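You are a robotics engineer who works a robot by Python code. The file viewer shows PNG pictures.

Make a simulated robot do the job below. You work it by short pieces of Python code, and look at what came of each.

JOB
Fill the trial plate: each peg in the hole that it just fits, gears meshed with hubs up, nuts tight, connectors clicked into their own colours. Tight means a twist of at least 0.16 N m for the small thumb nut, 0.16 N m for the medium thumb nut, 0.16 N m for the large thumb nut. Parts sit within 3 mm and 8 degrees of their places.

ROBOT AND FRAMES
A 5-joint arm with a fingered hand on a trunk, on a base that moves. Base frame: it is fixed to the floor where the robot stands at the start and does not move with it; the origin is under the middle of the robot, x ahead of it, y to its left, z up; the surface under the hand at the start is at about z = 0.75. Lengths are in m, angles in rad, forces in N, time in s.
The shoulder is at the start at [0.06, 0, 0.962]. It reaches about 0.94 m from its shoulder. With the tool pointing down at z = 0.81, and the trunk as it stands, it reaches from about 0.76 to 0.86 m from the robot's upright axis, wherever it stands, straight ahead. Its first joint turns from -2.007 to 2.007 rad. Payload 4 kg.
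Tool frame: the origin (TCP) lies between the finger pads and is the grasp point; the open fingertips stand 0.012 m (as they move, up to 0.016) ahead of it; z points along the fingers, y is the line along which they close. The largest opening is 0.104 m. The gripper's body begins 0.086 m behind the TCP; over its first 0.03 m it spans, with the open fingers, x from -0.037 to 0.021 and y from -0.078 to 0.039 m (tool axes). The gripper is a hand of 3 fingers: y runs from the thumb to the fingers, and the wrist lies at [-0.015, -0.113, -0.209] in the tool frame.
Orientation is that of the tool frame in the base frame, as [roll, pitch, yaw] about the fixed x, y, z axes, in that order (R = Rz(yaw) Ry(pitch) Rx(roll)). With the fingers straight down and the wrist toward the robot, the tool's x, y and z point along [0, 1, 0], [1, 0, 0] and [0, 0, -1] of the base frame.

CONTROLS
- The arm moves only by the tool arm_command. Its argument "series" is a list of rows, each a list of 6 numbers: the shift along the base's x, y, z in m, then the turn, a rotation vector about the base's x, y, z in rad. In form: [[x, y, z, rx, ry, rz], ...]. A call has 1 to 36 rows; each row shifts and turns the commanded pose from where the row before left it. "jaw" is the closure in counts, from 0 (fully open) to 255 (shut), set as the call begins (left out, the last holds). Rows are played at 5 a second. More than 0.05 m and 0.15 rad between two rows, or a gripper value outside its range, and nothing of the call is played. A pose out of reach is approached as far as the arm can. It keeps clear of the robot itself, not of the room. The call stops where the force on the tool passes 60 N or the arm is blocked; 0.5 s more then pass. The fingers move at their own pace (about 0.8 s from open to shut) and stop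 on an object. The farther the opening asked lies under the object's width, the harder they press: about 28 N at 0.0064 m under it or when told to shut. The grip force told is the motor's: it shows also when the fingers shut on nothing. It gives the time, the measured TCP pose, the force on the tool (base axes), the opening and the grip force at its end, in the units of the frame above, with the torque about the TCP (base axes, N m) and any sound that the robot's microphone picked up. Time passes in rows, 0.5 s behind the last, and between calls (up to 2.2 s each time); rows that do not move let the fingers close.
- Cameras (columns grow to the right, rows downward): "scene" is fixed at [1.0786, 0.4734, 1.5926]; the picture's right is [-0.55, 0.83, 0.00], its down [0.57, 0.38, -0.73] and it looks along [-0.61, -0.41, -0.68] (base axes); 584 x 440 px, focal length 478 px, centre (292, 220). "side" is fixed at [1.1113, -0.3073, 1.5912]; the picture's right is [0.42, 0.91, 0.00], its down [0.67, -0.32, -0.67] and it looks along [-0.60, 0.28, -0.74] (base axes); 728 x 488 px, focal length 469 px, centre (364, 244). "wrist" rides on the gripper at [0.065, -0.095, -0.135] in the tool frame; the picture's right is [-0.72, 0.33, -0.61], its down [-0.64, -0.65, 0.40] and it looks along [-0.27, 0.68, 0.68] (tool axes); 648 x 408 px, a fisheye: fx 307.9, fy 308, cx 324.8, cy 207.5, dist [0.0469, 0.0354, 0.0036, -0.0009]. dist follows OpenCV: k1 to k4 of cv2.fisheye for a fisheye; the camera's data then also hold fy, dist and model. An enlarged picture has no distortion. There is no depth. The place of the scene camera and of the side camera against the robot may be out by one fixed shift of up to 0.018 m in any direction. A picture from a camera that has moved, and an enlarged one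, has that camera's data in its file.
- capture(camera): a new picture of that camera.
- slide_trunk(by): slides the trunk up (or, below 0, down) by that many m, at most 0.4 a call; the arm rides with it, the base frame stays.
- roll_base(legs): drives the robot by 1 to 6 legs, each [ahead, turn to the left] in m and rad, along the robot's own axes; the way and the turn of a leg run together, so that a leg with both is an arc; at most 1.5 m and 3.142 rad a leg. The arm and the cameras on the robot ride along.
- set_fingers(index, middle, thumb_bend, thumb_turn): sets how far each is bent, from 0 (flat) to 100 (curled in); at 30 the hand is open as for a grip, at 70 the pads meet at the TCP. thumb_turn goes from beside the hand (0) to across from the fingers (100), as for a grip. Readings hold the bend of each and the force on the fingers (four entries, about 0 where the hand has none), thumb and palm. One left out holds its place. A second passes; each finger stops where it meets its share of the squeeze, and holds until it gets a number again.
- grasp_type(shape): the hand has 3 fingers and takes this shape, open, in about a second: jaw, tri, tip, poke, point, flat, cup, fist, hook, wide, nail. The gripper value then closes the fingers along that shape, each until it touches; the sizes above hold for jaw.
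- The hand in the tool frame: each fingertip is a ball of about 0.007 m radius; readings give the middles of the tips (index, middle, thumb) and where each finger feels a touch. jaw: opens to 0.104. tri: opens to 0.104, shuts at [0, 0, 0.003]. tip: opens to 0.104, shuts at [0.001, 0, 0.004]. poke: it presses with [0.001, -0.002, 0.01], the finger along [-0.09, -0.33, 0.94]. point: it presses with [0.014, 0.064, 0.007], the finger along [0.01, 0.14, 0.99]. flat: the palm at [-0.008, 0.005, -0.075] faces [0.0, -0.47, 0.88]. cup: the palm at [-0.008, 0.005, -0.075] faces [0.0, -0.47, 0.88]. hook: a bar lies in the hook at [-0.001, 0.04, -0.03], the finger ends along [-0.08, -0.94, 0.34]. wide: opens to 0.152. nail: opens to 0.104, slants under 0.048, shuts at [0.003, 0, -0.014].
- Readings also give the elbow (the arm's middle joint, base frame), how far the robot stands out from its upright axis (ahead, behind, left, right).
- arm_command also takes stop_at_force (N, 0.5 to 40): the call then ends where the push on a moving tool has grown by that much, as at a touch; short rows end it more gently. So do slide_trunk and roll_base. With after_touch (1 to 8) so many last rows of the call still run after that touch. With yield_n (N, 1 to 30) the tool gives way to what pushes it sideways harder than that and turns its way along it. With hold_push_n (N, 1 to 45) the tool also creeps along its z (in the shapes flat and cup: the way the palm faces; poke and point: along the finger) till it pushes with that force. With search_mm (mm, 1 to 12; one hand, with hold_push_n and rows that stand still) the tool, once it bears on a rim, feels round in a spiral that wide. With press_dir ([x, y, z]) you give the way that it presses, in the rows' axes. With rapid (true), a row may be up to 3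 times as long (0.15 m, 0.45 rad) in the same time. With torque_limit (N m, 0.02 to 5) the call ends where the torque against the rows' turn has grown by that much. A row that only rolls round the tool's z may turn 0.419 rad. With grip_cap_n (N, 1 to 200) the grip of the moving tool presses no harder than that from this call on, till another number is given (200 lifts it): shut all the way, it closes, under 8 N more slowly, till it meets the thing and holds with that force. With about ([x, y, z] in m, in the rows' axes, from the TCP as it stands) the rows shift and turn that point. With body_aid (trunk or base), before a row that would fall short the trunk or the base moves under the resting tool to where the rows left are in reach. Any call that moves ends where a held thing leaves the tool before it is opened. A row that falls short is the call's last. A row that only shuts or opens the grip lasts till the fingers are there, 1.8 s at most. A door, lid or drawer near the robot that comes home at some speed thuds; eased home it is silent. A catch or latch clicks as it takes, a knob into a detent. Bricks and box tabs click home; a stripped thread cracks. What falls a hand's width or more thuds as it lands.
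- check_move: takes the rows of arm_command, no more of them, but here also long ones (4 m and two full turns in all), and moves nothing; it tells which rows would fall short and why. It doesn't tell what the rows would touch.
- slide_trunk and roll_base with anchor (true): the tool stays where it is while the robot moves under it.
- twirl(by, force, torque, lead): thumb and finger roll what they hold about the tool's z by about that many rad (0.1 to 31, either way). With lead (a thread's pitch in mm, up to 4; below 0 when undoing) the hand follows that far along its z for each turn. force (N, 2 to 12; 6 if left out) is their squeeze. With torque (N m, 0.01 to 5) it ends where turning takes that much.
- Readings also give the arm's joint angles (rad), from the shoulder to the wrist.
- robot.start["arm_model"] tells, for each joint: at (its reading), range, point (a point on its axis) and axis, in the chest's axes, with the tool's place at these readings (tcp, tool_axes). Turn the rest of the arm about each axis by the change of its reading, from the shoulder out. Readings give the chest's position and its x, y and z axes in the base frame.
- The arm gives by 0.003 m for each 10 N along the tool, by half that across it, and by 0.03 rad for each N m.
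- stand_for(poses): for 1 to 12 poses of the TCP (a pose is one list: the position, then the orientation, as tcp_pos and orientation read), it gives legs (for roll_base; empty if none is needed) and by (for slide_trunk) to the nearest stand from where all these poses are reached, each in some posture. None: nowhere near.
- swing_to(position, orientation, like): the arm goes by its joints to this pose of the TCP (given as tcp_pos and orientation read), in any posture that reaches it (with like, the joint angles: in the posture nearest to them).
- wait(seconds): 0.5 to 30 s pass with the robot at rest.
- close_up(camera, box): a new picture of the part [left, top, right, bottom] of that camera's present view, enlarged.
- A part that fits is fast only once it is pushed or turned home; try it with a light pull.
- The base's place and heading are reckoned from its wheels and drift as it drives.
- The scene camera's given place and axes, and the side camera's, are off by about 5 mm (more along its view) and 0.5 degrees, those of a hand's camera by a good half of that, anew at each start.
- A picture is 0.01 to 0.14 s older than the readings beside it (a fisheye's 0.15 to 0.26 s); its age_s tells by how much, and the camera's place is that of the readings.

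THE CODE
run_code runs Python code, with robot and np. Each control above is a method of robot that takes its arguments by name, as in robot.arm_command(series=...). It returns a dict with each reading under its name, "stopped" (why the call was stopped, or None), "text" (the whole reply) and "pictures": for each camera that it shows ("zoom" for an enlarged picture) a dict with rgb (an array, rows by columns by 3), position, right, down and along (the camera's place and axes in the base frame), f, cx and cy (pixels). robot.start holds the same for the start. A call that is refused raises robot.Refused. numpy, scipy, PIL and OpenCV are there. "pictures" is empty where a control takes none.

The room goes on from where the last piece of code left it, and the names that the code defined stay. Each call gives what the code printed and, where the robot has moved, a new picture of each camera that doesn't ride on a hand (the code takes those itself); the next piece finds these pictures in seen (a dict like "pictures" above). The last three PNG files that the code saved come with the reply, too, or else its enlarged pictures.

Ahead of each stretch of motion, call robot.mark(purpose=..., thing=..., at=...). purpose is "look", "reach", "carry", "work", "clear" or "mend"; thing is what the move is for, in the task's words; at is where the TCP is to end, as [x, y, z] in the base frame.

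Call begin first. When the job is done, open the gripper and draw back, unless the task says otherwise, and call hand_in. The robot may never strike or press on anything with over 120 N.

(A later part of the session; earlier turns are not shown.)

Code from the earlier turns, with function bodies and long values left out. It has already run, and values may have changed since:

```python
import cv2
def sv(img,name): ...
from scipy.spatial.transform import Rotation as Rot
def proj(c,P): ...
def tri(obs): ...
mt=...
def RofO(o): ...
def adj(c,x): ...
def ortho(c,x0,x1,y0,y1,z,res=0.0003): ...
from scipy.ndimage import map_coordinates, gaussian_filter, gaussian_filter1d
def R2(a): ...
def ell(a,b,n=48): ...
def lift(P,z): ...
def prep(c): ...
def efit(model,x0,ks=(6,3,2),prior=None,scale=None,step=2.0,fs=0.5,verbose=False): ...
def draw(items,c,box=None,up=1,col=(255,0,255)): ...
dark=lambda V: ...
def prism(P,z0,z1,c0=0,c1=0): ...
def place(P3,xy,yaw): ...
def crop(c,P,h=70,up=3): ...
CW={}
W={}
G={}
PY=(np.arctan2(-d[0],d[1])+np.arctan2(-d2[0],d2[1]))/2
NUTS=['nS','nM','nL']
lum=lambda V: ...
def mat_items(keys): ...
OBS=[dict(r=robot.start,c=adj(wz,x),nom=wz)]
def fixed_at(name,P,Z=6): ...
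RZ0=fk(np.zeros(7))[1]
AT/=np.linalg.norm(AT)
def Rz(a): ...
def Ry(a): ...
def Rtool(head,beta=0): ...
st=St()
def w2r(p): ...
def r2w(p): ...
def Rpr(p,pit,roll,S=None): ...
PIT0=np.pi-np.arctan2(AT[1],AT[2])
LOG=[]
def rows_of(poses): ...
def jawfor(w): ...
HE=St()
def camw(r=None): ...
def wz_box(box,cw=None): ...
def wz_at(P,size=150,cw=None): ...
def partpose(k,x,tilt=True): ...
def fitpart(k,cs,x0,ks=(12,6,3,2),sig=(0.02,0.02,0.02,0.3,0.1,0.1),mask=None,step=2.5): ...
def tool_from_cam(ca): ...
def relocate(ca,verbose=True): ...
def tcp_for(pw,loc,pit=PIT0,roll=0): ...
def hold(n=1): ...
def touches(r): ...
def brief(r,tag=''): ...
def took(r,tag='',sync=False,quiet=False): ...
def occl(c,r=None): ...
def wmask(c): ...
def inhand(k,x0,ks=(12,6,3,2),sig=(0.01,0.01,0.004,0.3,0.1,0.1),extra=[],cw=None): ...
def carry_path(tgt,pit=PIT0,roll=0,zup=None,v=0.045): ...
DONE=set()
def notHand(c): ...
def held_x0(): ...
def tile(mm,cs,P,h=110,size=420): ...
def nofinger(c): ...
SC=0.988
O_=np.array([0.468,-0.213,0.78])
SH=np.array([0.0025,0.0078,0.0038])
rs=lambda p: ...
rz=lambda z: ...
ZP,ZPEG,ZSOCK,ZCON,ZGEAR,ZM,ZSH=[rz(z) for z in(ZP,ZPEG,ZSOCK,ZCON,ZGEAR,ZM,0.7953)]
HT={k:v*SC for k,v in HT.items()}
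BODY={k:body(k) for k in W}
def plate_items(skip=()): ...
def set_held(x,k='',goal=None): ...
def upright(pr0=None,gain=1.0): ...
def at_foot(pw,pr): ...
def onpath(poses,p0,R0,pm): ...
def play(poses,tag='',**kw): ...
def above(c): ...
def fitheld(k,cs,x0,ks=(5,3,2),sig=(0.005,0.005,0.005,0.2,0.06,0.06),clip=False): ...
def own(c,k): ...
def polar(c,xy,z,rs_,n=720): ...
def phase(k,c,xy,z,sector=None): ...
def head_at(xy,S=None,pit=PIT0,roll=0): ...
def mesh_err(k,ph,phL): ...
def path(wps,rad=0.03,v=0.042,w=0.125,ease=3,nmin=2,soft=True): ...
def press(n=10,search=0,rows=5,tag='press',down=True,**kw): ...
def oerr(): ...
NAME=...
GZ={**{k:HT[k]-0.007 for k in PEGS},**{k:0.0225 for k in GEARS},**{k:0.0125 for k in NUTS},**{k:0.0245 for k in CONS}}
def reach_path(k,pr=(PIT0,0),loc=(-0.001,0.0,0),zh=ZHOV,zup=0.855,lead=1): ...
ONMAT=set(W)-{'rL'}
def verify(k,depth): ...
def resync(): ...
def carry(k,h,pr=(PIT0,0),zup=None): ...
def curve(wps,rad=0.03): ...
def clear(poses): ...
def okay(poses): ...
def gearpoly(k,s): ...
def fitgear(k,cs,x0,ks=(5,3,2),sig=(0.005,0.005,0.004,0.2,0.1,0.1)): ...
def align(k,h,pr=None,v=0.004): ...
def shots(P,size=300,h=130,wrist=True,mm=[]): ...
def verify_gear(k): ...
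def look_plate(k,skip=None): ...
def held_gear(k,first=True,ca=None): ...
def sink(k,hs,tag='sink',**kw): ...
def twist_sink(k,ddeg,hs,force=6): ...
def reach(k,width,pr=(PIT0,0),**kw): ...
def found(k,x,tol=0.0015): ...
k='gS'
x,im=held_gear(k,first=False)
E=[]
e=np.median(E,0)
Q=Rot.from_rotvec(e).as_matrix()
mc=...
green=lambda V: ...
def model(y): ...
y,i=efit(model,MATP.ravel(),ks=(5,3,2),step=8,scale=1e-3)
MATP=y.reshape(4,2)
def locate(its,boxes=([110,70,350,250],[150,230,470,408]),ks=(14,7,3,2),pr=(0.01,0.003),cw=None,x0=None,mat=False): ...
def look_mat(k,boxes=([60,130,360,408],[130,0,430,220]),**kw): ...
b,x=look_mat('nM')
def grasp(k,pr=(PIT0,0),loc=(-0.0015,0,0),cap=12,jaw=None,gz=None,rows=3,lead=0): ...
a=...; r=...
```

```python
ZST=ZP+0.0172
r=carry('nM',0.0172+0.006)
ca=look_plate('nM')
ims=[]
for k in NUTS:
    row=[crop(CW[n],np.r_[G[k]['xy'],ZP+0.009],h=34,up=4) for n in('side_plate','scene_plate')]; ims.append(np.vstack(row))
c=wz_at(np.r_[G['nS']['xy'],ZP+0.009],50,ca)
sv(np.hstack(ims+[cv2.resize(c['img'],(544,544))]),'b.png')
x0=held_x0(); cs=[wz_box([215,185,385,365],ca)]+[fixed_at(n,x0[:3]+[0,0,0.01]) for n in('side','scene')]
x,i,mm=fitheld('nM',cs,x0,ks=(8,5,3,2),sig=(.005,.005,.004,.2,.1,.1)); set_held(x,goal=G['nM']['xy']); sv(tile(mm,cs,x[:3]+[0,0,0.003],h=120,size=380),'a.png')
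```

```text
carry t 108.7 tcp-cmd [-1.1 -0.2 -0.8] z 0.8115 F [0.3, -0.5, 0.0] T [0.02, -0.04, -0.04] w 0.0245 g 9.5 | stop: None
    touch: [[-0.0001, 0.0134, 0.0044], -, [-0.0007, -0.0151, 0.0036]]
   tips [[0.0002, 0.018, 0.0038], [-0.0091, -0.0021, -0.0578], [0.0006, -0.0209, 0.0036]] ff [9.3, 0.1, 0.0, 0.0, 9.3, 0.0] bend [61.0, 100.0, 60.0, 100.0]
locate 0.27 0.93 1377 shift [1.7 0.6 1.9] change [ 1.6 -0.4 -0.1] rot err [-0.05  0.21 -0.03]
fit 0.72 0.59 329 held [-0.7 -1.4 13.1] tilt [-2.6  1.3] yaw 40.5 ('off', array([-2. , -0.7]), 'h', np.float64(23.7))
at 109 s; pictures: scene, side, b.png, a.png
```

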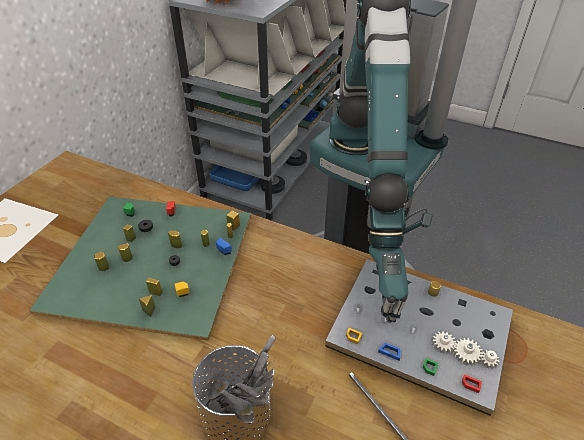

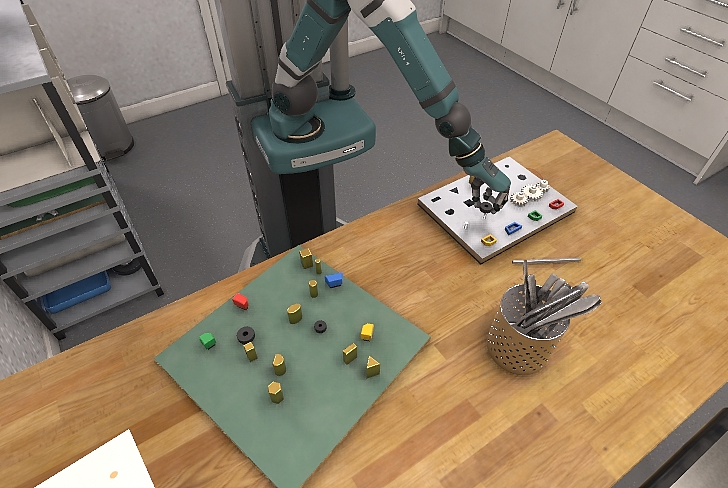

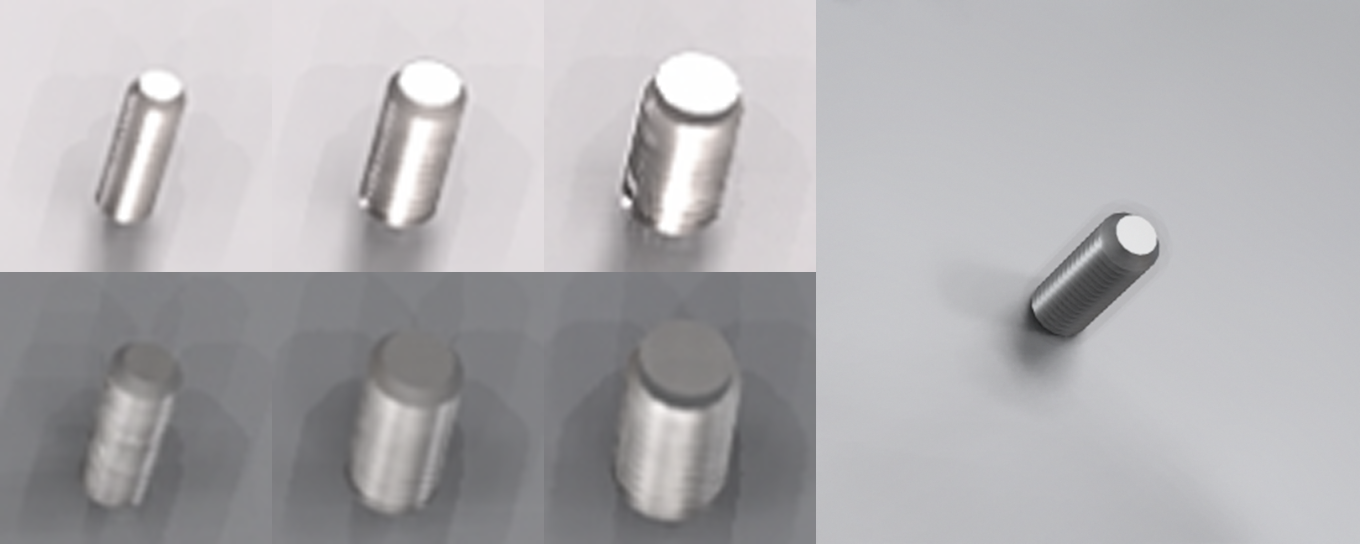

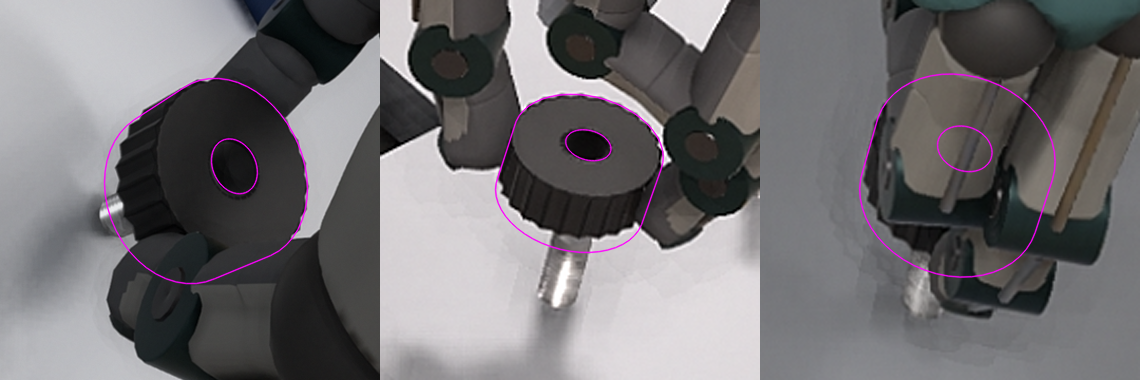

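```python
SR={'nS':0.003,'nM':0.004,'nL':0.005}
def model(y):
    xy=y[:2]; top=lift(ell(y[3],y[3])+xy,y[2]); B=place(prism(ell(0.003,0.003),ZP,y[2],0,0.001),xy,0)
    return [(c,top,False,lum),(c,B,True,dark),(CW['side_plate'],top,False,lum)]
y,i=efit(model,np.r_[G['nS']['xy'],ZP+0.018,0.002],ks=(10,5,3,2),scale=1e-3,step=1.5); print(y,y[2]-ZP,(y[:2]-G['nS']['xy'])*1000,(y[:2]-G['oval']['xy'])@R2(PY)*1000,i['med'],i['inl'])
ZST=y[2]; im0=tile(model(y),[c],np.r_[y[:2],ZP+0.009],h=70,size=330)
for k in NUTS:
    def model(y): return [(CW['side_plate'],lift(ell(y[2],y[2])+y[:2],ZST),False,lum)]
    y,i=efit(model,np.r_[G[k]['xy']+[0.0008,0],SR[k]-0.001],ks=(3,2,1.5),scale=1e-3,step=1); print(k,y,(y[:2]-G[k]['xy'])*1000,(y[:2]-G['oval']['xy'])@R2(PY)*1000,i['med']); G[k]['xy']=y[:2]
print((G['gM']['xy']-G['oval']['xy'])@R2(PY)*1000)
k='nM'; s_=W[k]['s']
def model(y):
    p,R=partpose(k,y[:6]); h=HT[k]
    return [(q,P@R.T+p,hh,dark,occl(q) if q['name']=='wrist' else None) for q in cs[:2] for P,hh in((lift(ell(y[7],y[7]),h),False),(prism(ell(y[8],y[8]),y[6],h),True))]
y0=np.r_[x,0.004,s_[1],s_[0]]
y,i=efit(model,y0,ks=(6,4,3,2),scale=[1e-3]*3+[.03]*3+[1e-3]*3,prior=lambda y:(y-y0)/np.array([.01,.01,.01,1e-3,.1,.1,.004,.001,.001])); print(y[6:]*1000,i['med'],i['inl'])
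set_held(y[:6],goal=G[k]['xy']); sv(np.hstack([im0,tile(model(y),cs[:2],y[:3]+[0,0,0.003],h=120,size=330)]),'a.png')
```

```text
[0.4862 0.3691 0.7906 0.002 ] 0.016987132839376584 [0.6005 0.0611] [ 60.8577 -12.0787] 0.410888135520689 0.9016393442622951
nS [0.4864 0.369  0.0021] [ 0.8144 -0.0009] [ 61.0612 -12.1693] 0.13629049822033953
nM [0.494  0.3134 0.0031] [0.6657 0.0451] [ 61.0416 -68.2465] 0.1098443104264141
nL [0.502  0.254  0.0041] [ 0.5849 -0.0032] [  60.8503 -128.2003] 0.1559289238688532
[61.1802 49.2448]
[ 4.645   4.7394 14.7074] 0.61160007109947 0.7192513368983957
held [-0.7 -1.6 13.1] tilt [-2.5  2.2] yaw 40.5 ('off', array([-2.8, -0.9]), 'h', np.float64(23.7))
at 109 s; pictures: a.png
```

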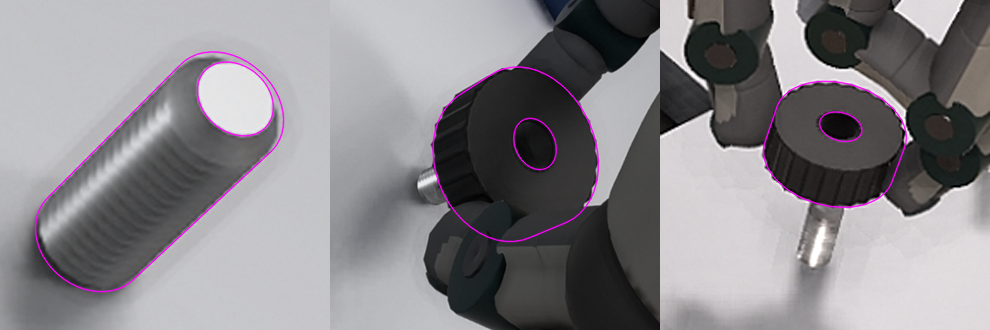

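```python
for q in NUTS: BODY[q]=[(lift(ell(W[q]['s'][1]+0.0002,W[q]['s'][1]+0.0002),HT[q]),False,dark),(prism(ell(W[q]['s'][0],W[q]['s'][0]),0.0046,HT[q]),True,dark)]
def held_nut(k,wrist=None,first=False,x0=None,cams=('side',)):
    x0=held_x0() if x0 is None else x0
    cs=([wz_box([215,185,385,365],wrist)] if wrist else [])+[fixed_at(n,x0[:3]+[0,0,0.01]) for n in cams]
    x,i,mm=fitheld(k,cs,x0,ks=(8,5,3,2) if first else (6,3,2),sig=(.005,.005,.004,.2,.06,.06) if len(cs)>1 else (.0003,.0003,.01,.2,.06,.06))
    return x,mm,cs
k='nM'; r=align(k,ZST-ZP+0.0012)
r=press(3,rows=8); touches(r)
ca=look_plate(k); x,mm,cs=held_nut(k,ca); set_held(x,goal=G[k]['xy']); sv(tile(mm,cs,x[:3]+[0,0,0.003],h=120,size=330),'a.png')
```

```text
lean [-3.3  1.3] move [ 2.3  0.3 -5.4]
align t 109.7 tcp-cmd [-0.4 -1.4 -0.2] z 0.8067 F [-0.5, -1.0, 0.9] T [0.01, -0.03, -0.02] w 0.0246 g 10.2 | stop: None
    touch: [[0.0, 0.0145, 0.0039], -, [-0.0009, -0.0151, 0.0028]]
press t 111.4 tcp-cmd [-0.3 -1.3 -3.7] z 0.8032 F [-0.1, -1.4, 2.1] T [-0.02, 0.02, 0.01] w 0.0247 g 10.3 | stop: None
    mean force: [-0.54, 0.02, 1.87] / touch: [[0.0001, 0.0134, 0.0042], -, [-0.0011, -0.0141, 0.003]]
   foot at 14.4
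   tips [[0.0002, 0.018, 0.0038], [-0.0091, -0.0021, -0.0578], [0.0006, -0.0209, 0.0036]] ff [9.5, 0.1, 0.1, 0.1, 10.4, 0.0] bend [61.0, 100.0, 60.0, 100.0]
locate 0.25 0.94 1385 shift [0.8 0.5 1.4] change [-0.8 -0.  -0.6] rot err [ 0.07 -0.14  0.05]
fit 0.64 0.67 360 held [ 0.1 -1.8 12.1] tilt [2.5 1.6] yaw 39.2 ('off', array([0.2, 0.6]), 'h', np.float64(16.0))
at 111 s; pictures: scene, side, a.png
```

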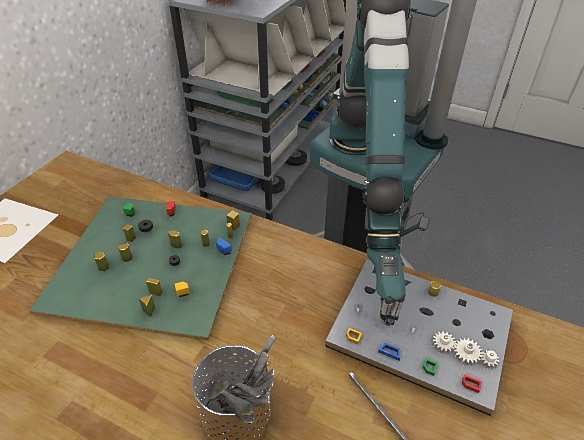

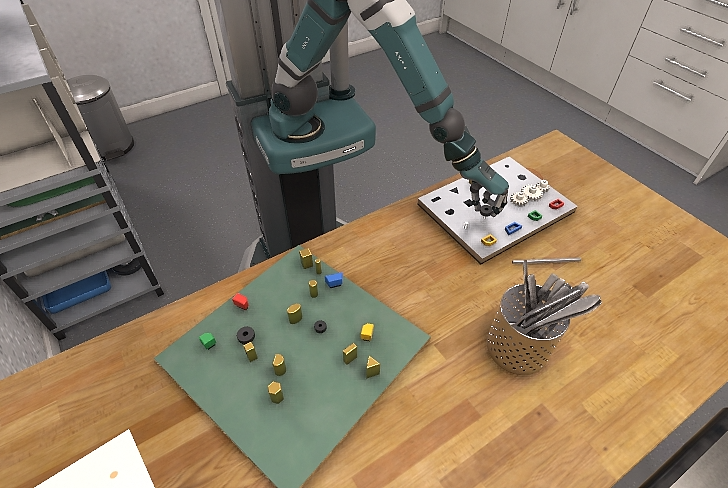

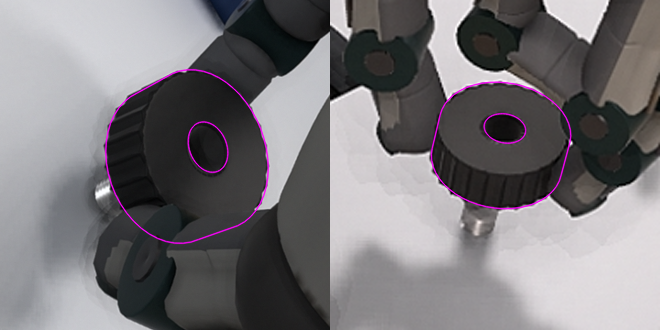

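```python
c=wz_box([255,235,365,335],ca); s6=fixed_at('side',x[:3]); s7=fixed_at('scene',x[:3])
gam=lambda im:(255*(im/255.)**0.55).astype(np.uint8)
a=cv2.resize(gam(c['img']),(560,560)); b=cv2.resize(gam(crop(s6,x[:3]+[0,0,0.002],h=75,up=4)),(560,560))
xx,yy=W['nL']['xy']; o=gam(ortho(CW['side_mat'],xx-0.022,xx+0.022,yy-0.022,yy+0.022,ZM+HT['nL'],0.00016))
xx,yy=W['nM']['xy']; o2=gam(ortho(CW['side_mat'],xx-0.022,xx+0.022,yy-0.022,yy+0.022,ZM+HT['nL'],0.00016))
sv(np.hstack([a,b,cv2.resize(np.vstack([o,o2]),(280,560))]),'a.png')
```

```text
Traceback (most recent call last):
  File "code53", line 7, in <module>
    sv(np.hstack([a,b,cv2.resize(np.vstack([o,o2]),(280,560))]),'a.png')
                                 ~~~~~~~~~^^^^^^^^
ValueError: all the input array dimensions except for the concatenation axis must match exactly, but along dimension 1, the array at index 0 has size 276 and the array at index 1 has size 275
at 111 s; pictures: 248_zoom.png, 249_zoom.png, 250_zoom.png
```

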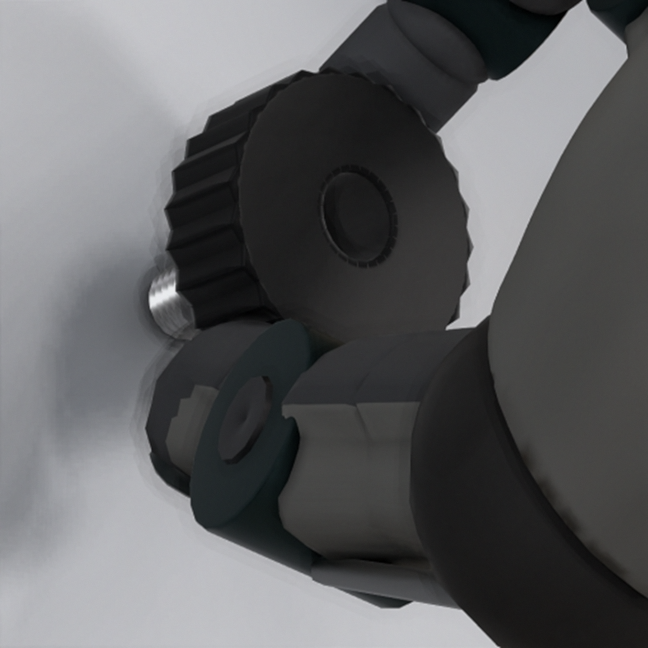

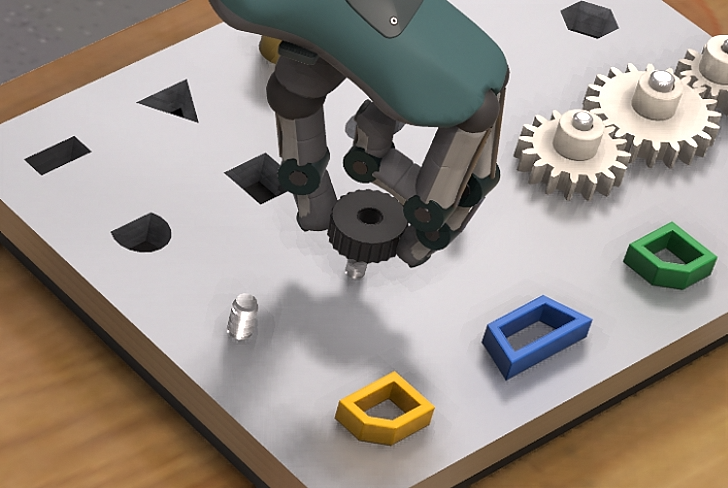

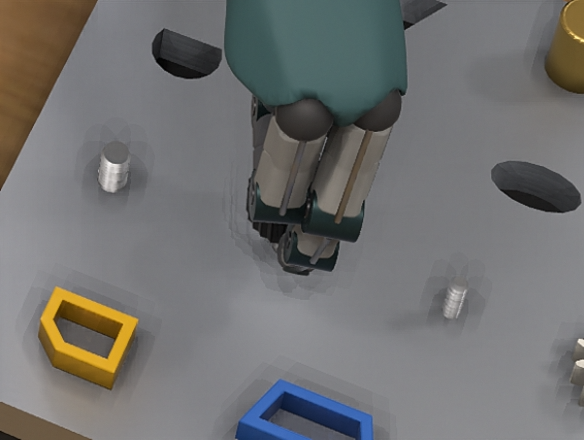

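```python
def knurl(ro,ri,n=24): t=np.arange(2*n)*np.pi/n; return np.where(np.arange(2*n)%2,ri,ro)[:,None]*np.stack([np.cos(t),np.sin(t)],1)
ldark=lambda V:-60*np.log(V.mean(-1)+5); llum=lambda V:60*np.log(V.mean(-1)+5)
def nutmodel(k,cs,x,ro,dr,hb,rb):
    p,R=partpose(k,x); h=HT[k]; out=[]
    for q in cs:
        prep(q); oc=occl(q) if q['name']=='wrist' else (lambda p,n:np.ones(len(p),bool))
        dn=proj(q,p)-proj(q,p+R@[0,0,h]); dn/=np.linalg.norm(dn); ct=proj(q,p+R@[0,0,h]); cb=proj(q,p+R@[0,0,hb])
        def side(c0,sg,lim,oc=oc,dn=dn): return lambda pp,n:oc(pp,n)&(sg*((pp-c0)@dn)/np.linalg.norm(pp-c0,axis=1)>lim)
        def bright(m,q=q):
            def f(pp,n):
                w=pp+n*5-0.5; return m(pp,n)&(map_coordinates(prep(q)[1],[w[:,1],w[:,0]],order=1,mode='nearest')>85)
            return f
        K=knurl(ro,ro-dr)
        out+=[(q,lift(K,h)@R.T+p,False,ldark,bright(side(ct,-1,0.05))),(q,lift(K,hb)@R.T+p,False,ldark,bright(side(cb,1,0.15))),
              (q,lift(K,h)@R.T+p,False,llum,side(ct,1,0.3)),(q,lift(ell(rb,rb),h)@R.T+p,False,ldark,oc)]
    return out
NP_={k:np.array([W[k]['s'][0]+0.0002,0.0007,0.0046,W[k]['s'][1]+0.0002]) for k in NUTS}
def fitnut(k,cs,x0,free=False,ks=(6,4,2),sig=(.005,.005,.004,1,.08,.08)):
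    res=[]
    for ph in np.radians([0,5,10]):
        y0=np.r_[x0,NP_[k]]; y0[3]+=ph; sg=np.r_[sig,[0.001 if free else 1e-6]*4]
        if free: model=lambda y:nutmodel(k,cs,y[:6],*y[6:]); yy=y0
        else: model=lambda y:nutmodel(k,cs,y[:6],*NP_[k]); yy=y0[:6]
        y,i=efit(model,yy,ks=ks,step=2,scale=([1e-3]*3+[.03]*3+[1e-3]*4)[:len(yy)],prior=lambda y:(y-yy)/sg[:len(yy)]); res.append((i['inl']*i['n'],y,i,model(y)))
    _,y,i,mm=max(res,key=lambda a:a[0]); print('fit',round(i['med'],2),round(i['inl'],2),i['n'],end=' ')
    return y,i,mm
y,i,mm=fitnut('nM',[c,s6],x,free=True); print(y[6:]*1000); NP_['nM']=y[6:]; set_held(y[:6],goal=G['nM']['xy'])
sv(tile(mm,[c,s6],y[:3]+[0,0,0.008],h=150,size=450),'a.png')
```

```text
fit 0.41 0.8 479 [14.4322  0.2296  4.4292  4.9592]
held [ 0.5 -1.4 12.2] tilt [5.7 0.3] yaw 43.1 ('off', array([0.3, 1.1]), 'h', np.float64(15.9))
at 111 s; pictures: a.png
```

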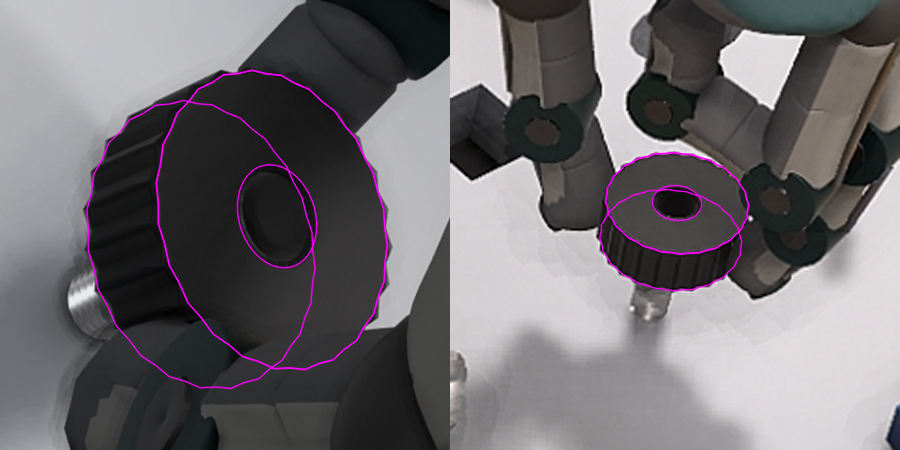

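```python
def band(q,k,x,a,half=0.9,n=400):
    """unrolled side of the head for axis lean a"""
    xx=x.copy(); p,R=partpose(k,xx); mid=p+R@[0,0,0.010]; Rn=Rot.from_rotvec([a[0],a[1],0]).as_matrix()
    d=q['pos']-mid; t0=np.arctan2(d[1],d[0])+q.get('dt',0); t=t0+np.linspace(-half,half,n); hs=np.linspace(-0.0038,0.0036,16); r=W[k]['s'][0]-0.0002
    P=np.stack([np.tile(r*np.cos(t),(16,1)),np.tile(r*np.sin(t),(16,1)),np.tile(hs[:,None],(1,n))],-1)@Rn.T+mid
    uv=proj(q,P)-0.5; V=np.log(map_coordinates(prep(q).mean(0),[uv[...,1],uv[...,0]],order=1)+3)
    return V-gaussian_filter1d(V,n/half*0.1,axis=1)
def lean(k,cs,x):
    def sc(a): 
        return -sum((lambda V:(V.mean(0)**2).mean()/(V**2).mean())(band(q,k,x,a,0.55 if q['name']=='wrist' else 0.8)) for q in cs)
    gr=np.radians(np.arange(-9,9.1,0.5)); Sg=np.array([[sc((a,b)) for b in gr] for a in gr]); i,j=np.unravel_index(Sg.argmin(),Sg.shape)
    return np.array([gr[i],gr[j]]),Sg.min()
c['dt']=0.35
a_,s_=lean('nM',[c,s6],y[:6]); print(np.degrees(a_),s_)
ims=[cv2.resize((128+400*band(q,'nM',y[:6],a_,hf)).clip(0,255).astype(np.uint8),(800,100)) for q,hf in((c,0.55),(s6,0.8))]
sv(np.vstack(ims),'a.png')
for k in NUTS:
    xx=np.r_[W[k]['xy'],ZM,0,0,0]; V=band(CW['scene_mat'],k,xx,(0,0),0.9).mean(0); F=np.abs(np.fft.rfft(V*np.hanning(400),8000)); print(k,'knurls',F.argmax()/8000*400/1.8*2*np.pi, np.degrees(lean(k,[CW['side_mat'],CW['scene_mat']],xx)[0]))
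```

```text
[7.5 0.5] -1.7648029
nS knurls 24.609142453120043 [-1.  0.]
nM knurls 24.783675378319476 [-1.  0.]
nL knurls 23.212879051524585 [-0.5 -1.5]
at 111 s; pictures: a.png
```

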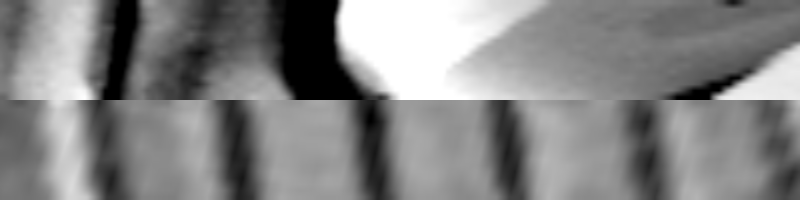

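```python
c['dt']=-0.6
a_,s_=lean('nM',[c,s6],y[:6]); print(np.degrees(a_),s_)
ims=[cv2.resize((128+400*band(q,'nM',y[:6],a_,hf)).clip(0,255).astype(np.uint8),(800,100)) for q,hf in((c,0.55),(s6,0.8))]
NP_['nM']=np.array([W['nM']['s'][0]+0.0002,0.0007,0.0046,0.0047])
y2,i,mm=fitnut('nM',[c,s6],np.r_[y[:4],a_],sig=(.005,.005,.004,1,.002,.002)); set_held(y2,goal=G['nM']['xy'])
sv(np.vstack([np.repeat(np.vstack(ims)[...,None],3,2),tile(mm,[c,s6],y[:3]+[0,0,0.008],h=150,size=400)]),'a.png')
```

```text
[5.  0.5] -1.9391611
fit 0.62 0.68 414 held [ 0.5 -1.4 12.2] tilt [5. 1.] yaw 58.3 ('off', array([0.3, 1.1]), 'h', np.float64(16.0))
at 111 s; pictures: a.png
```

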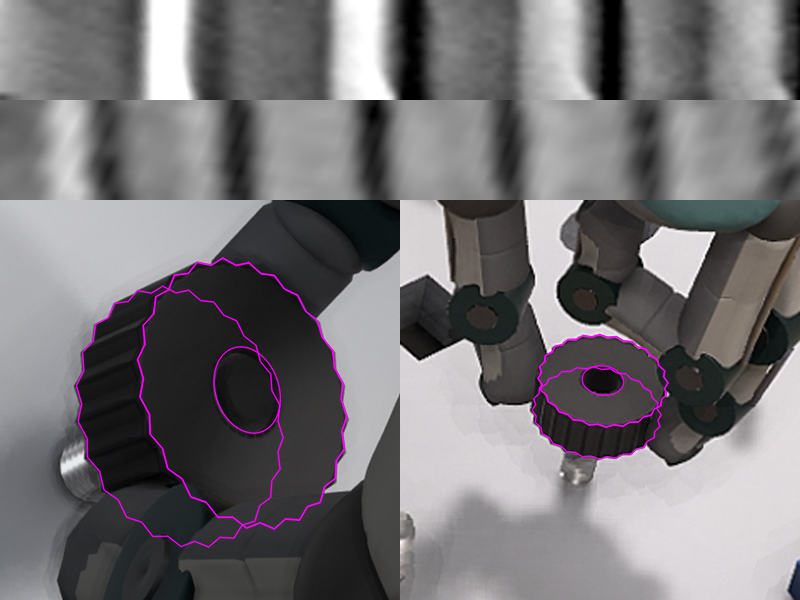

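```python
def centre_to(k,h,frac_h=0.005,pr=(PIT0,0)):
    loc=st.hp+st.hR@[0,0,frac_h]; p=tcp_for(np.r_[G[k]['xy'],ZP+h+frac_h],loc,*pr); print('move',((p-st.p)*1000).round(1)); return p,Rpr(p,*pr)
robot.mark(purpose='work',thing=NAME['nM'],at=list(st.p))
p,R=centre_to('nM',0.0168)
r=play(path([(p,PIT0,0)],v=0.002,w=0.03,ease=1,soft=False),'centre')
r=press(4,rows=6); touches(r)
def nutlook(k,ca=None,xy_only=False):
    ca=ca or look_plate(k); x0=held_x0(); c=wz_box([250,225,370,340],ca); c['dt']=-0.6; s6=fixed_at('side',x0[:3])
    y,i,mm=fitnut(k,[c,s6],x0); a_,s_=lean(k,[c,s6],y); y,i,mm=fitnut(k,[c,s6],np.r_[y[:4],a_],ks=(3,2),sig=(.005,.005,.004,1,.002,.002))
    print('lean score',round(s_,2)); set_held(y,goal=G[k]['xy']); return y,tile(mm,[c,s6],y[:3]+[0,0,0.008],h=150,size=330)
y,im=nutlook('nM'); sv(im,'a.png')
```

```text
move [-0.1 -0.3  0.8]
centre t 112.5 tcp-cmd [-1.  -1.  -0.6] z 0.8034 F [0.2, -0.4, -0.1] T [-0.02, 0.05, 0.0] w 0.0246 g 10.3 | stop: None
    touch: [[0.0006, 0.0135, 0.0031], -, [-0.0004, -0.0151, 0.0022]]
press t 114.2 tcp-cmd [ -0.4  -1.  -10.7] z 0.7933 F [0.2, 0.1, -0.4] T [-0.01, -0.01, -0.01] w 0.0246 g 9.9 | stop: None
    mean force: [0.1, 0.24, -0.08] / touch: [[0.0005, 0.0143, 0.0043], -, [-0.0007, -0.0156, 0.0036]]
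   foot at 6.2
   tips [[0.0002, 0.018, 0.0038], [-0.0091, -0.0021, -0.0578], [0.0006, -0.0209, 0.0036]] ff [9.5, 0.0, 0.0, 0.0, 9.6, 0.0] bend [61.0, 100.0, 60.0, 100.0]
locate 0.26 0.91 1285 shift [1.  0.8 1.4] change [0.2 0.3 0. ] rot err [-0.01  0.04 -0.05]
fit 0.49 0.76 327 fit 0.5 0.75 330 lean score -1.93
held [ 0.1 -1.1 12.9] tilt [0.5 1.6] yaw 73.3 ('off', array([-0.1, -0.2]), 'h', np.float64(5.5))
at 114 s; pictures: scene, side, a.png
```

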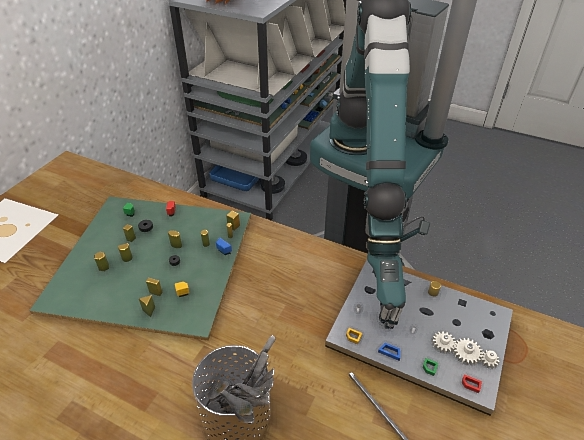

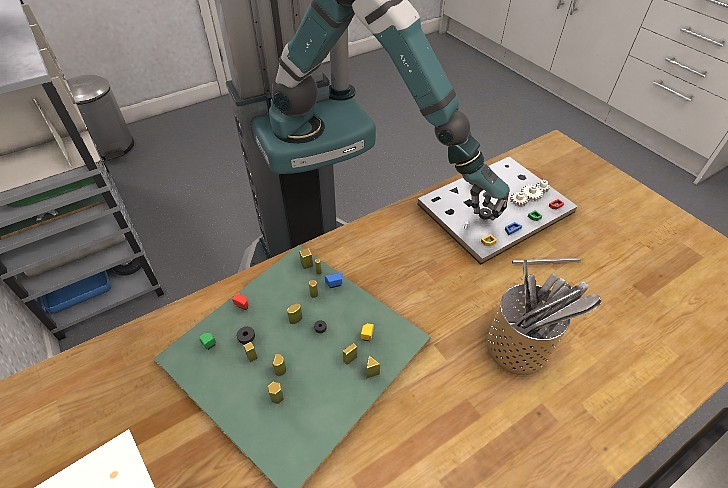

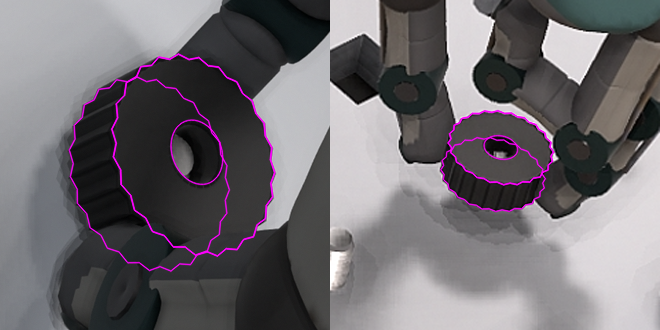

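```python
r=press(3,rows=4); touches(r)
y,im=nutlook('nM'); sv(im,'a.png')
```

```text
press t 115.1 tcp-cmd [-0.9 -1.3 -2.6] z 0.7907 F [-2.5, 1.8, 2.7] T [0.05, 0.02, 0.0] w 0.0247 g 9.7 | stop: None
    mean force: [-0.43, 0.99, 0.56] / touch: [[0.0004, 0.0136, 0.0038], -, [0.0001, -0.015, 0.0036]]
   foot at 2.9
   tips [[0.0002, 0.018, 0.0038], [-0.0091, -0.0021, -0.0578], [0.0006, -0.0209, 0.0036]] ff [9.5, 0.0, 0.0, 0.0, 10.3, 0.1] bend [61.0, 100.0, 60.0, 100.0]
locate 0.26 0.92 1284 shift [1.1 0.1 1.1] change [ 0.  -0.7 -0.3] rot err [-0.01  0.05 -0.03]
fit 0.62 0.69 307 fit 0.5 0.73 292 lean score -1.92
held [ 0.  -1.2 12.8] tilt [0.  0.7] yaw 73.8 ('off', array([-0.1,  0.4]), 'h', np.float64(3.2))
at 115 s; pictures: scene, side, a.png
```

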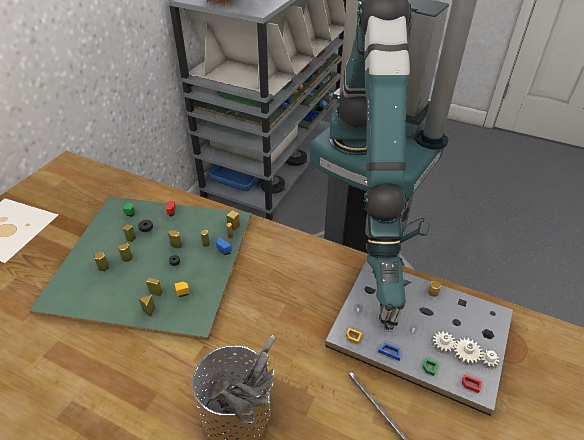

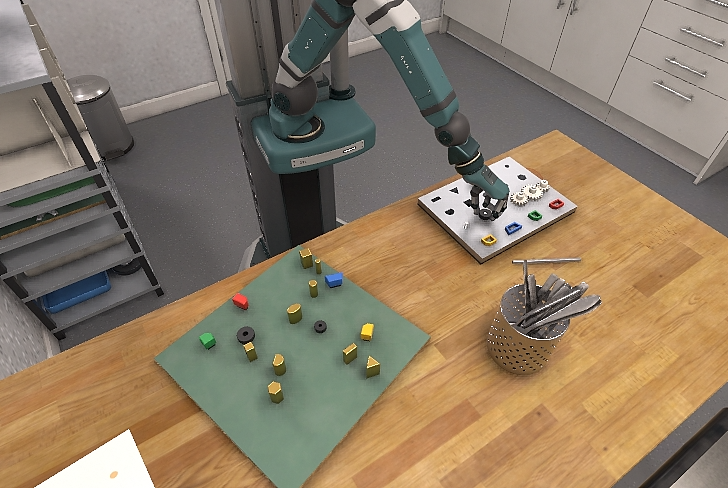

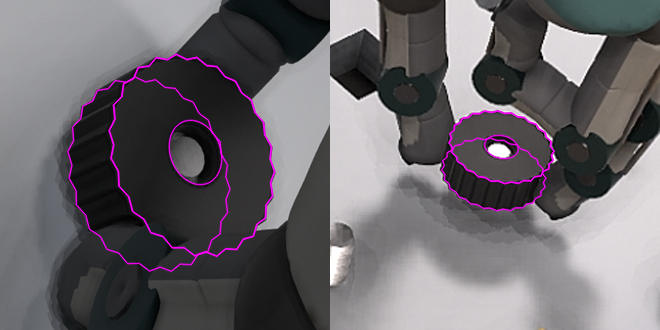

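```python
def twirl(**kw):
    r=robot.twirl(**kw); st.r=r; brief(r,'twirl'); touches(r); LOG.append(('twirl',{k:v for k,v in r.items() if k!='pictures'},st.p.copy(),st.R.copy())); print('   ori err',oerr()); return r
robot.mark(purpose='work',thing=NAME['nM'],at=list(st.p-[0,0,0.003]))
r=twirl(by=20,force=8,torque=0.21,lead=1.25)
st.p[2]=r['tcp_pos'][2]
def nut_height(k):
    ca=look_plate(k); x0=np.r_[G[k]['xy'],ZP+0.0015,0,0,0]; c=wz_box([250,225,370,340],ca); s6=fixed_at('side',x0[:3])
    y,i,mm=fitnut(k,[c,s6],x0,ks=(10,6,4,2),sig=(.001,.001,.004,1,.005,.005)); set_held(y,goal=G[k]['xy']); return y,tile(mm,[c,s6],y[:3]+[0,0,0.008],h=150,size=330)
y,im=nut_height('nM'); sv(im,'a.png')
```

```text
twirl t 161.6 tcp-cmd [-0.9 -0.7 -4.7] z 0.786 F [-1.1, -0.6, 6.3] T [0.02, -0.05, 0.0] w 0.0248 g 9.0 | stop: the wrist has no room to roll
    mean force: [0.25, -0.24, 3.76] / touch: [[0.0012, 0.0157, 0.0071], -, [0.0005, -0.0162, 0.0046]] / fingers rolled: 14.347 / strokes: 21 / stopped: the wrist has no room to roll
   tips [[0.0002, 0.018, 0.0038], [-0.0082, -0.002, -0.0588], [0.0006, -0.0209, 0.0036]] ff [12.7, 0.0, 0.0, 0.1, 9.8, 0.0] bend [61.0, 100.0, 60.0, 100.0]
   ori err [ 0.19  0.23 -0.27]
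locate 0.26 0.92 1258 shift [0.7 0.4 0.4] change [-0.3  0.3 -0.7] rot err [ 0.03 -0.   -0.06]
fit 0.66 0.63 296 held [ 0.6 -1.3 12.4] tilt [ 1.9 -0.1] yaw 2.7 ('off', array([-0.1,  0.5]), 'h', np.float64(-0.4))
at 162 s; pictures: scene, side, a.png
```

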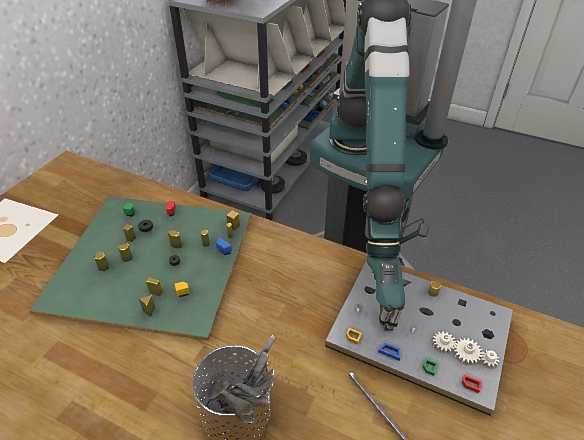

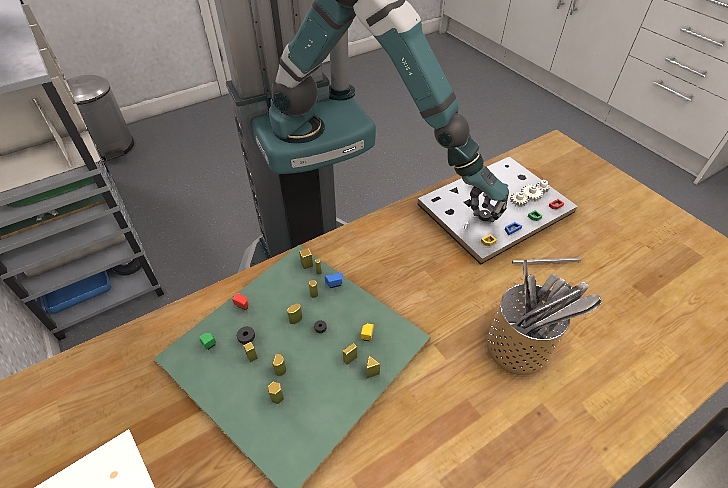

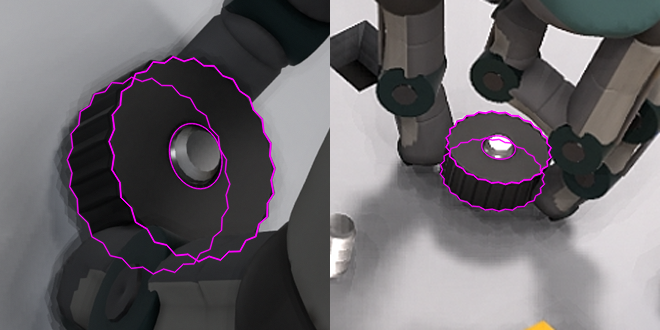

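```python
def pr_delta(delta,flip=False):
    """pitch and roll with the pinch line level and turned by delta from the arm's plane"""
    ys=[]
    b=np.arcsin(np.clip(np.tan(delta)*AT[1]/AT[2],-1,1))
    for beta in(b,-b):
        Rr=Rtool(delta+(np.pi if flip else 0),beta); a=Rr@AT
        ys.append((abs(a[1]),Rr,a))
    _,Rr,a=min(ys,key=lambda t:t[0]); pit=np.arctan2(a[0],a[2])%(2*np.pi); Q=Ry(pit).T@Rr@RZ0.T
    return pit,np.arctan2(Q[1,0],Q[0,0])
for d_ in(0,-10,-20,-30,20):
    pr=pr_delta(np.radians(d_)); R=Ry(pr[0])@Rz(pr[1])@RZ0; print(d_,np.degrees(pr).round(1),R[:,1].round(2),R[:,2].round(2))
def turn_poses(q,loc,ds):
    P=[]
    for d_ in ds:
        pr=pr_delta(np.radians(d_)); p=tcp_for(q,loc,*pr); P.append((p,Rpr(p,*pr)))
    return P
def play_turn(P,tag,**kw):
    rows=rows_of(P); p0,R0=st.p,st.R; r=robot.arm_command(series=rows,**kw); st.p,st.R=P[-1]
    if r['stopped']:
        Rm=RofO(r['orientation']); A=[(p0,R0)]+P; best=None
        for (a,Ra),(b,Rb) in zip(A[:-1],A[1:]):
            d=Rot.from_matrix(Rb@Ra.T).as_rotvec(); m=Rot.from_matrix(Rm@Ra.T).as_rotvec(); t=np.clip(m@d/max(d@d,1e-12),0,1); e=np.linalg.norm(m-t*d)
            if best is None or e<best[0]: best=(e,a+t*(b-a),Rot.from_rotvec(t*d).as_matrix()@Ra)
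        st.p,st.R=best[1:]
    st.r=r; brief(r,tag); touches(r); LOG.append((tag,{k:v for k,v in r.items() if k!='pictures'},st.p.copy(),st.R.copy()))
    print('   heading',round(np.degrees(np.arctan2(st.R[1,1],st.R[0,1])-head_at(st.p[:2])),1),'ori err',oerr()); return r
loc=np.array([0.0005,-0.001,0.004]); q=r2w(st.p+st.R@loc)+[0,0,0.0015]; print((q[:2]-G['nM']['xy'])*1000,q[2]-ZP)
P=[(st.p+[0,0,0.0015],st.R)]*3
r=play(P,'squeeze',jaw=255,grip_cap_n=26); touches(r)
P=turn_poses(q,loc,np.arange(-2,-30.1,-2))
if okay(P): r=play_turn(P,'tighten',torque_limit=0.19)
a,cs=shots(np.r_[G['nM']['xy'],ZP+0.012],size=330); sv(a,'a.png')
```

```text
0 [143.   0.] [ 1.  0. -0.] [-0.  0. -1.]
-10 [142.3  12.6] [ 0.98 -0.17 -0.  ] [ 0.02  0.13 -0.99]
-20 [140.2  25.4] [ 0.94 -0.34 -0.  ] [ 0.09  0.26 -0.96]
-30 [136.   38.8] [ 0.87 -0.5  -0.  ] [ 0.22  0.38 -0.9 ]
20 [140.2 -25.4] [ 0.94  0.34 -0.  ] [ 0.09 -0.26 -0.96]
[0.1242 0.5949] 0.009517955213994789
squeeze t 162.5 tcp-cmd [ 0.6 -1.7 -0.8] z 0.7867 F [-1.3, -1.4, -1.9] T [0.01, 0.0, -0.08] w 0.0225 g 26.6 | stop: None
    mean force: [0.12, -2.04, -0.97] / touch: [[0.0019, 0.0137, 0.0046], -, [0.0018, -0.0153, 0.0031]]
   tips [[0.0022, 0.0184, 0.0036], [-0.0082, -0.002, -0.0588], [0.0014, -0.0189, 0.0036]] ff [23.0, 0.1, 0.1, 0.1, 25.4, 0.0] bend [62.0, 100.0, 60.0, 100.0]
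tighten t 165.2 tcp-cmd [-2.1  0.1 -0. ] z 0.7873 F [2.8, -6.5, 0.0] T [-0.05, -0.03, 0.2] w 0.0219 g 26.0 | stop: stopped in row 8: the torque grew by the amount asked; the commanded pose is now the measured one
    touch: [[0.0002, 0.0143, 0.0039], -, [-0.0027, -0.0146, 0.0016]] / stopped in row 8: the torque grew by the amount asked; the commanded pose is now the measured one
   tips [[0.0022, 0.0184, 0.0036], [-0.0082, -0.002, -0.0588], [-0.004, -0.0191, 0.0024]] ff [26.2, 0.0, 0.0, 0.1, 27.7, 0.0] bend [62.0, 100.0, 62.0, 100.0]
   heading -15.7 ori err [0.06 0.12 0.07]
at 165 s; pictures: scene, side, a.png
```

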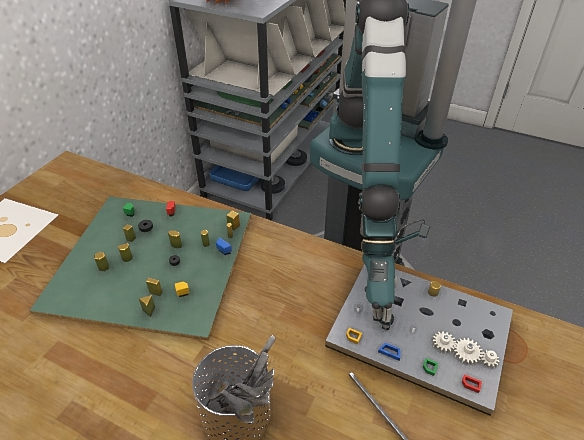

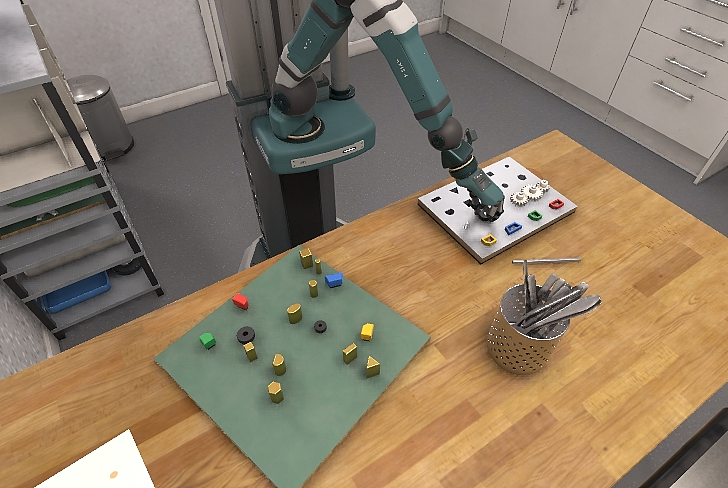

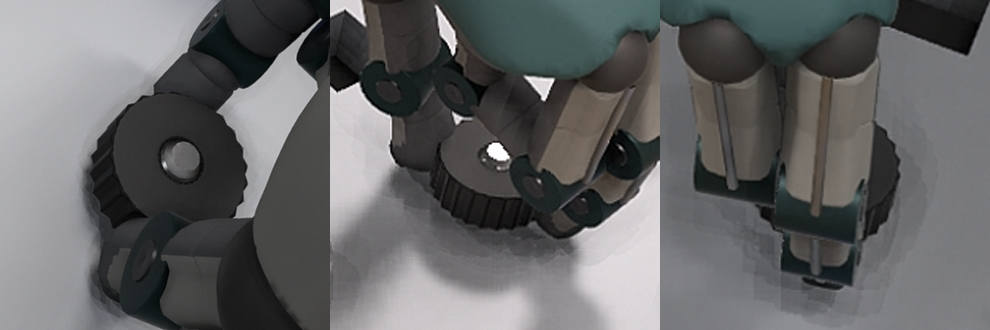

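```python
P=turn_poses(q,loc,[-17.2,-18.7,-18.7,-18.7])
r=play_turn(P,'tighten')
sv(np.zeros((8,8,3),np.uint8),'a.png')
```

```text
tighten t 166.4 tcp-cmd [-2.3  0.5 -0. ] z 0.7872 F [2.7, -11.0, 1.0] T [-0.05, -0.02, 0.34] w 0.0219 g 26.1 | stop: None
    mean force: [3.36, -9.28, -0.23] / touch: [[0.0009, 0.0145, 0.0039], -, [-0.0007, -0.0145, 0.0031]]
   tips [[0.0022, 0.0184, 0.0036], [-0.0082, -0.002, -0.0588], [-0.0017, -0.0187, 0.0018]] ff [26.3, 0.0, 0.1, 0.0, 28.4, 0.0] bend [62.0, 100.0, 62.0, 100.0]
   heading -20.1 ori err [-0.03  0.37  0.28]
at 166 s; pictures: scene, side, a.png
```

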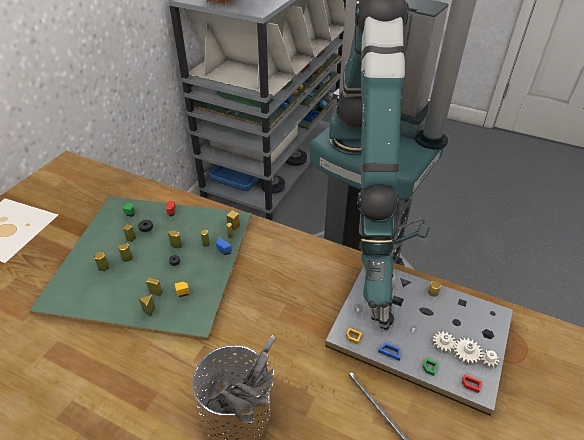

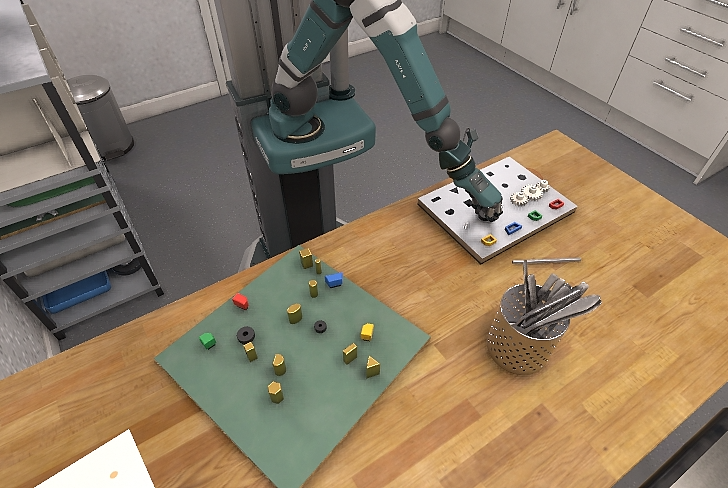

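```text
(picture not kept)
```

```python
G['nM']['z']=ZP-0.0004; DONE.add('nM')
def check_plate():
    its=plate_items(); cs=[fixed_at(n,np.r_[G['oval']['xy']+[0.03,0],ZP],3) for n in('side','scene')]; c0=G['oval']['xy']
    def model(y): return [(c,place(P-np.r_[c0,0],c0+y[:2],y[2]),h,wv) for c in cs for P,h,wv in its]
    y,i=efit(model,np.zeros(3),ks=(4,2),step=3,scale=[1e-3,1e-3,1e-2]); print('plate moved',(y[:2]*1000).round(2),round(np.degrees(y[2]),2),round(i['inl'],2),i['n']); return y
NP_={k:np.array([W[k]['s'][0]+0.0002,0.0006,0.0046,W[k]['s'][1]+0.0003]) for k in NUTS}
def nutlook(k,ca=None,lean_ok=True):
    ca=ca or look_plate(k); x0=held_x0(); c=wz_box([245,220,375,345],ca); c['dt']=-0.6; s6=fixed_at('side',x0[:3])
    y,i,mm=fitnut(k,[c,s6],x0,ks=(10,6,4,2),sig=(.005,.005,.004,1,.02,.02)); a_,s_=lean(k,[c,s6],y); y,i,mm=fitnut(k,[c,s6],np.r_[y[:4],a_],ks=(3,2),sig=(.005,.005,.004,1,.002,.002))
    print('lean score',round(s_,2)); set_held(y,goal=G[k]['xy']); return y,tile(mm,[c,s6],y[:3]+[0,0,0.008],h=150,size=330)
reach('nS',0.040,zh=0.825,lead=2,loc=(0,-0.0005,0)); check_plate()
b,x=look_mat('nS'); sv(b,'a.png')
if np.linalg.norm(x[:2]-W['nS']['xy'])<0.001 and st.loc['inl']>0.75:
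    if grasp('nS',loc=(0,-0.0005,0),cap=10,gz=0.0135) and carry('nS',0.017+0.005):
        y,im=nutlook('nS'); sv(im,'a.png')
```

```text
reach t 172.7 tcp-cmd [-1.6  1.5 -0.1] z 0.8253 F [-0.4, 0.1, -0.2] T [0.01, -0.03, 0.02] w 0.0418 g 0.0 | stop: None
plate moved [-0.04  0.08] -0.05 0.97 1469
locate 0.18 0.96 885 shift [ 0.1 -0.4 -0.1] change [-0.7 -0.8 -0.4] rot err [ 0.17  0.   -0.1 ]
part [ 1.1 -1.4] 0.0 0.53 214
at 173 s; pictures: scene, side, a.png
```

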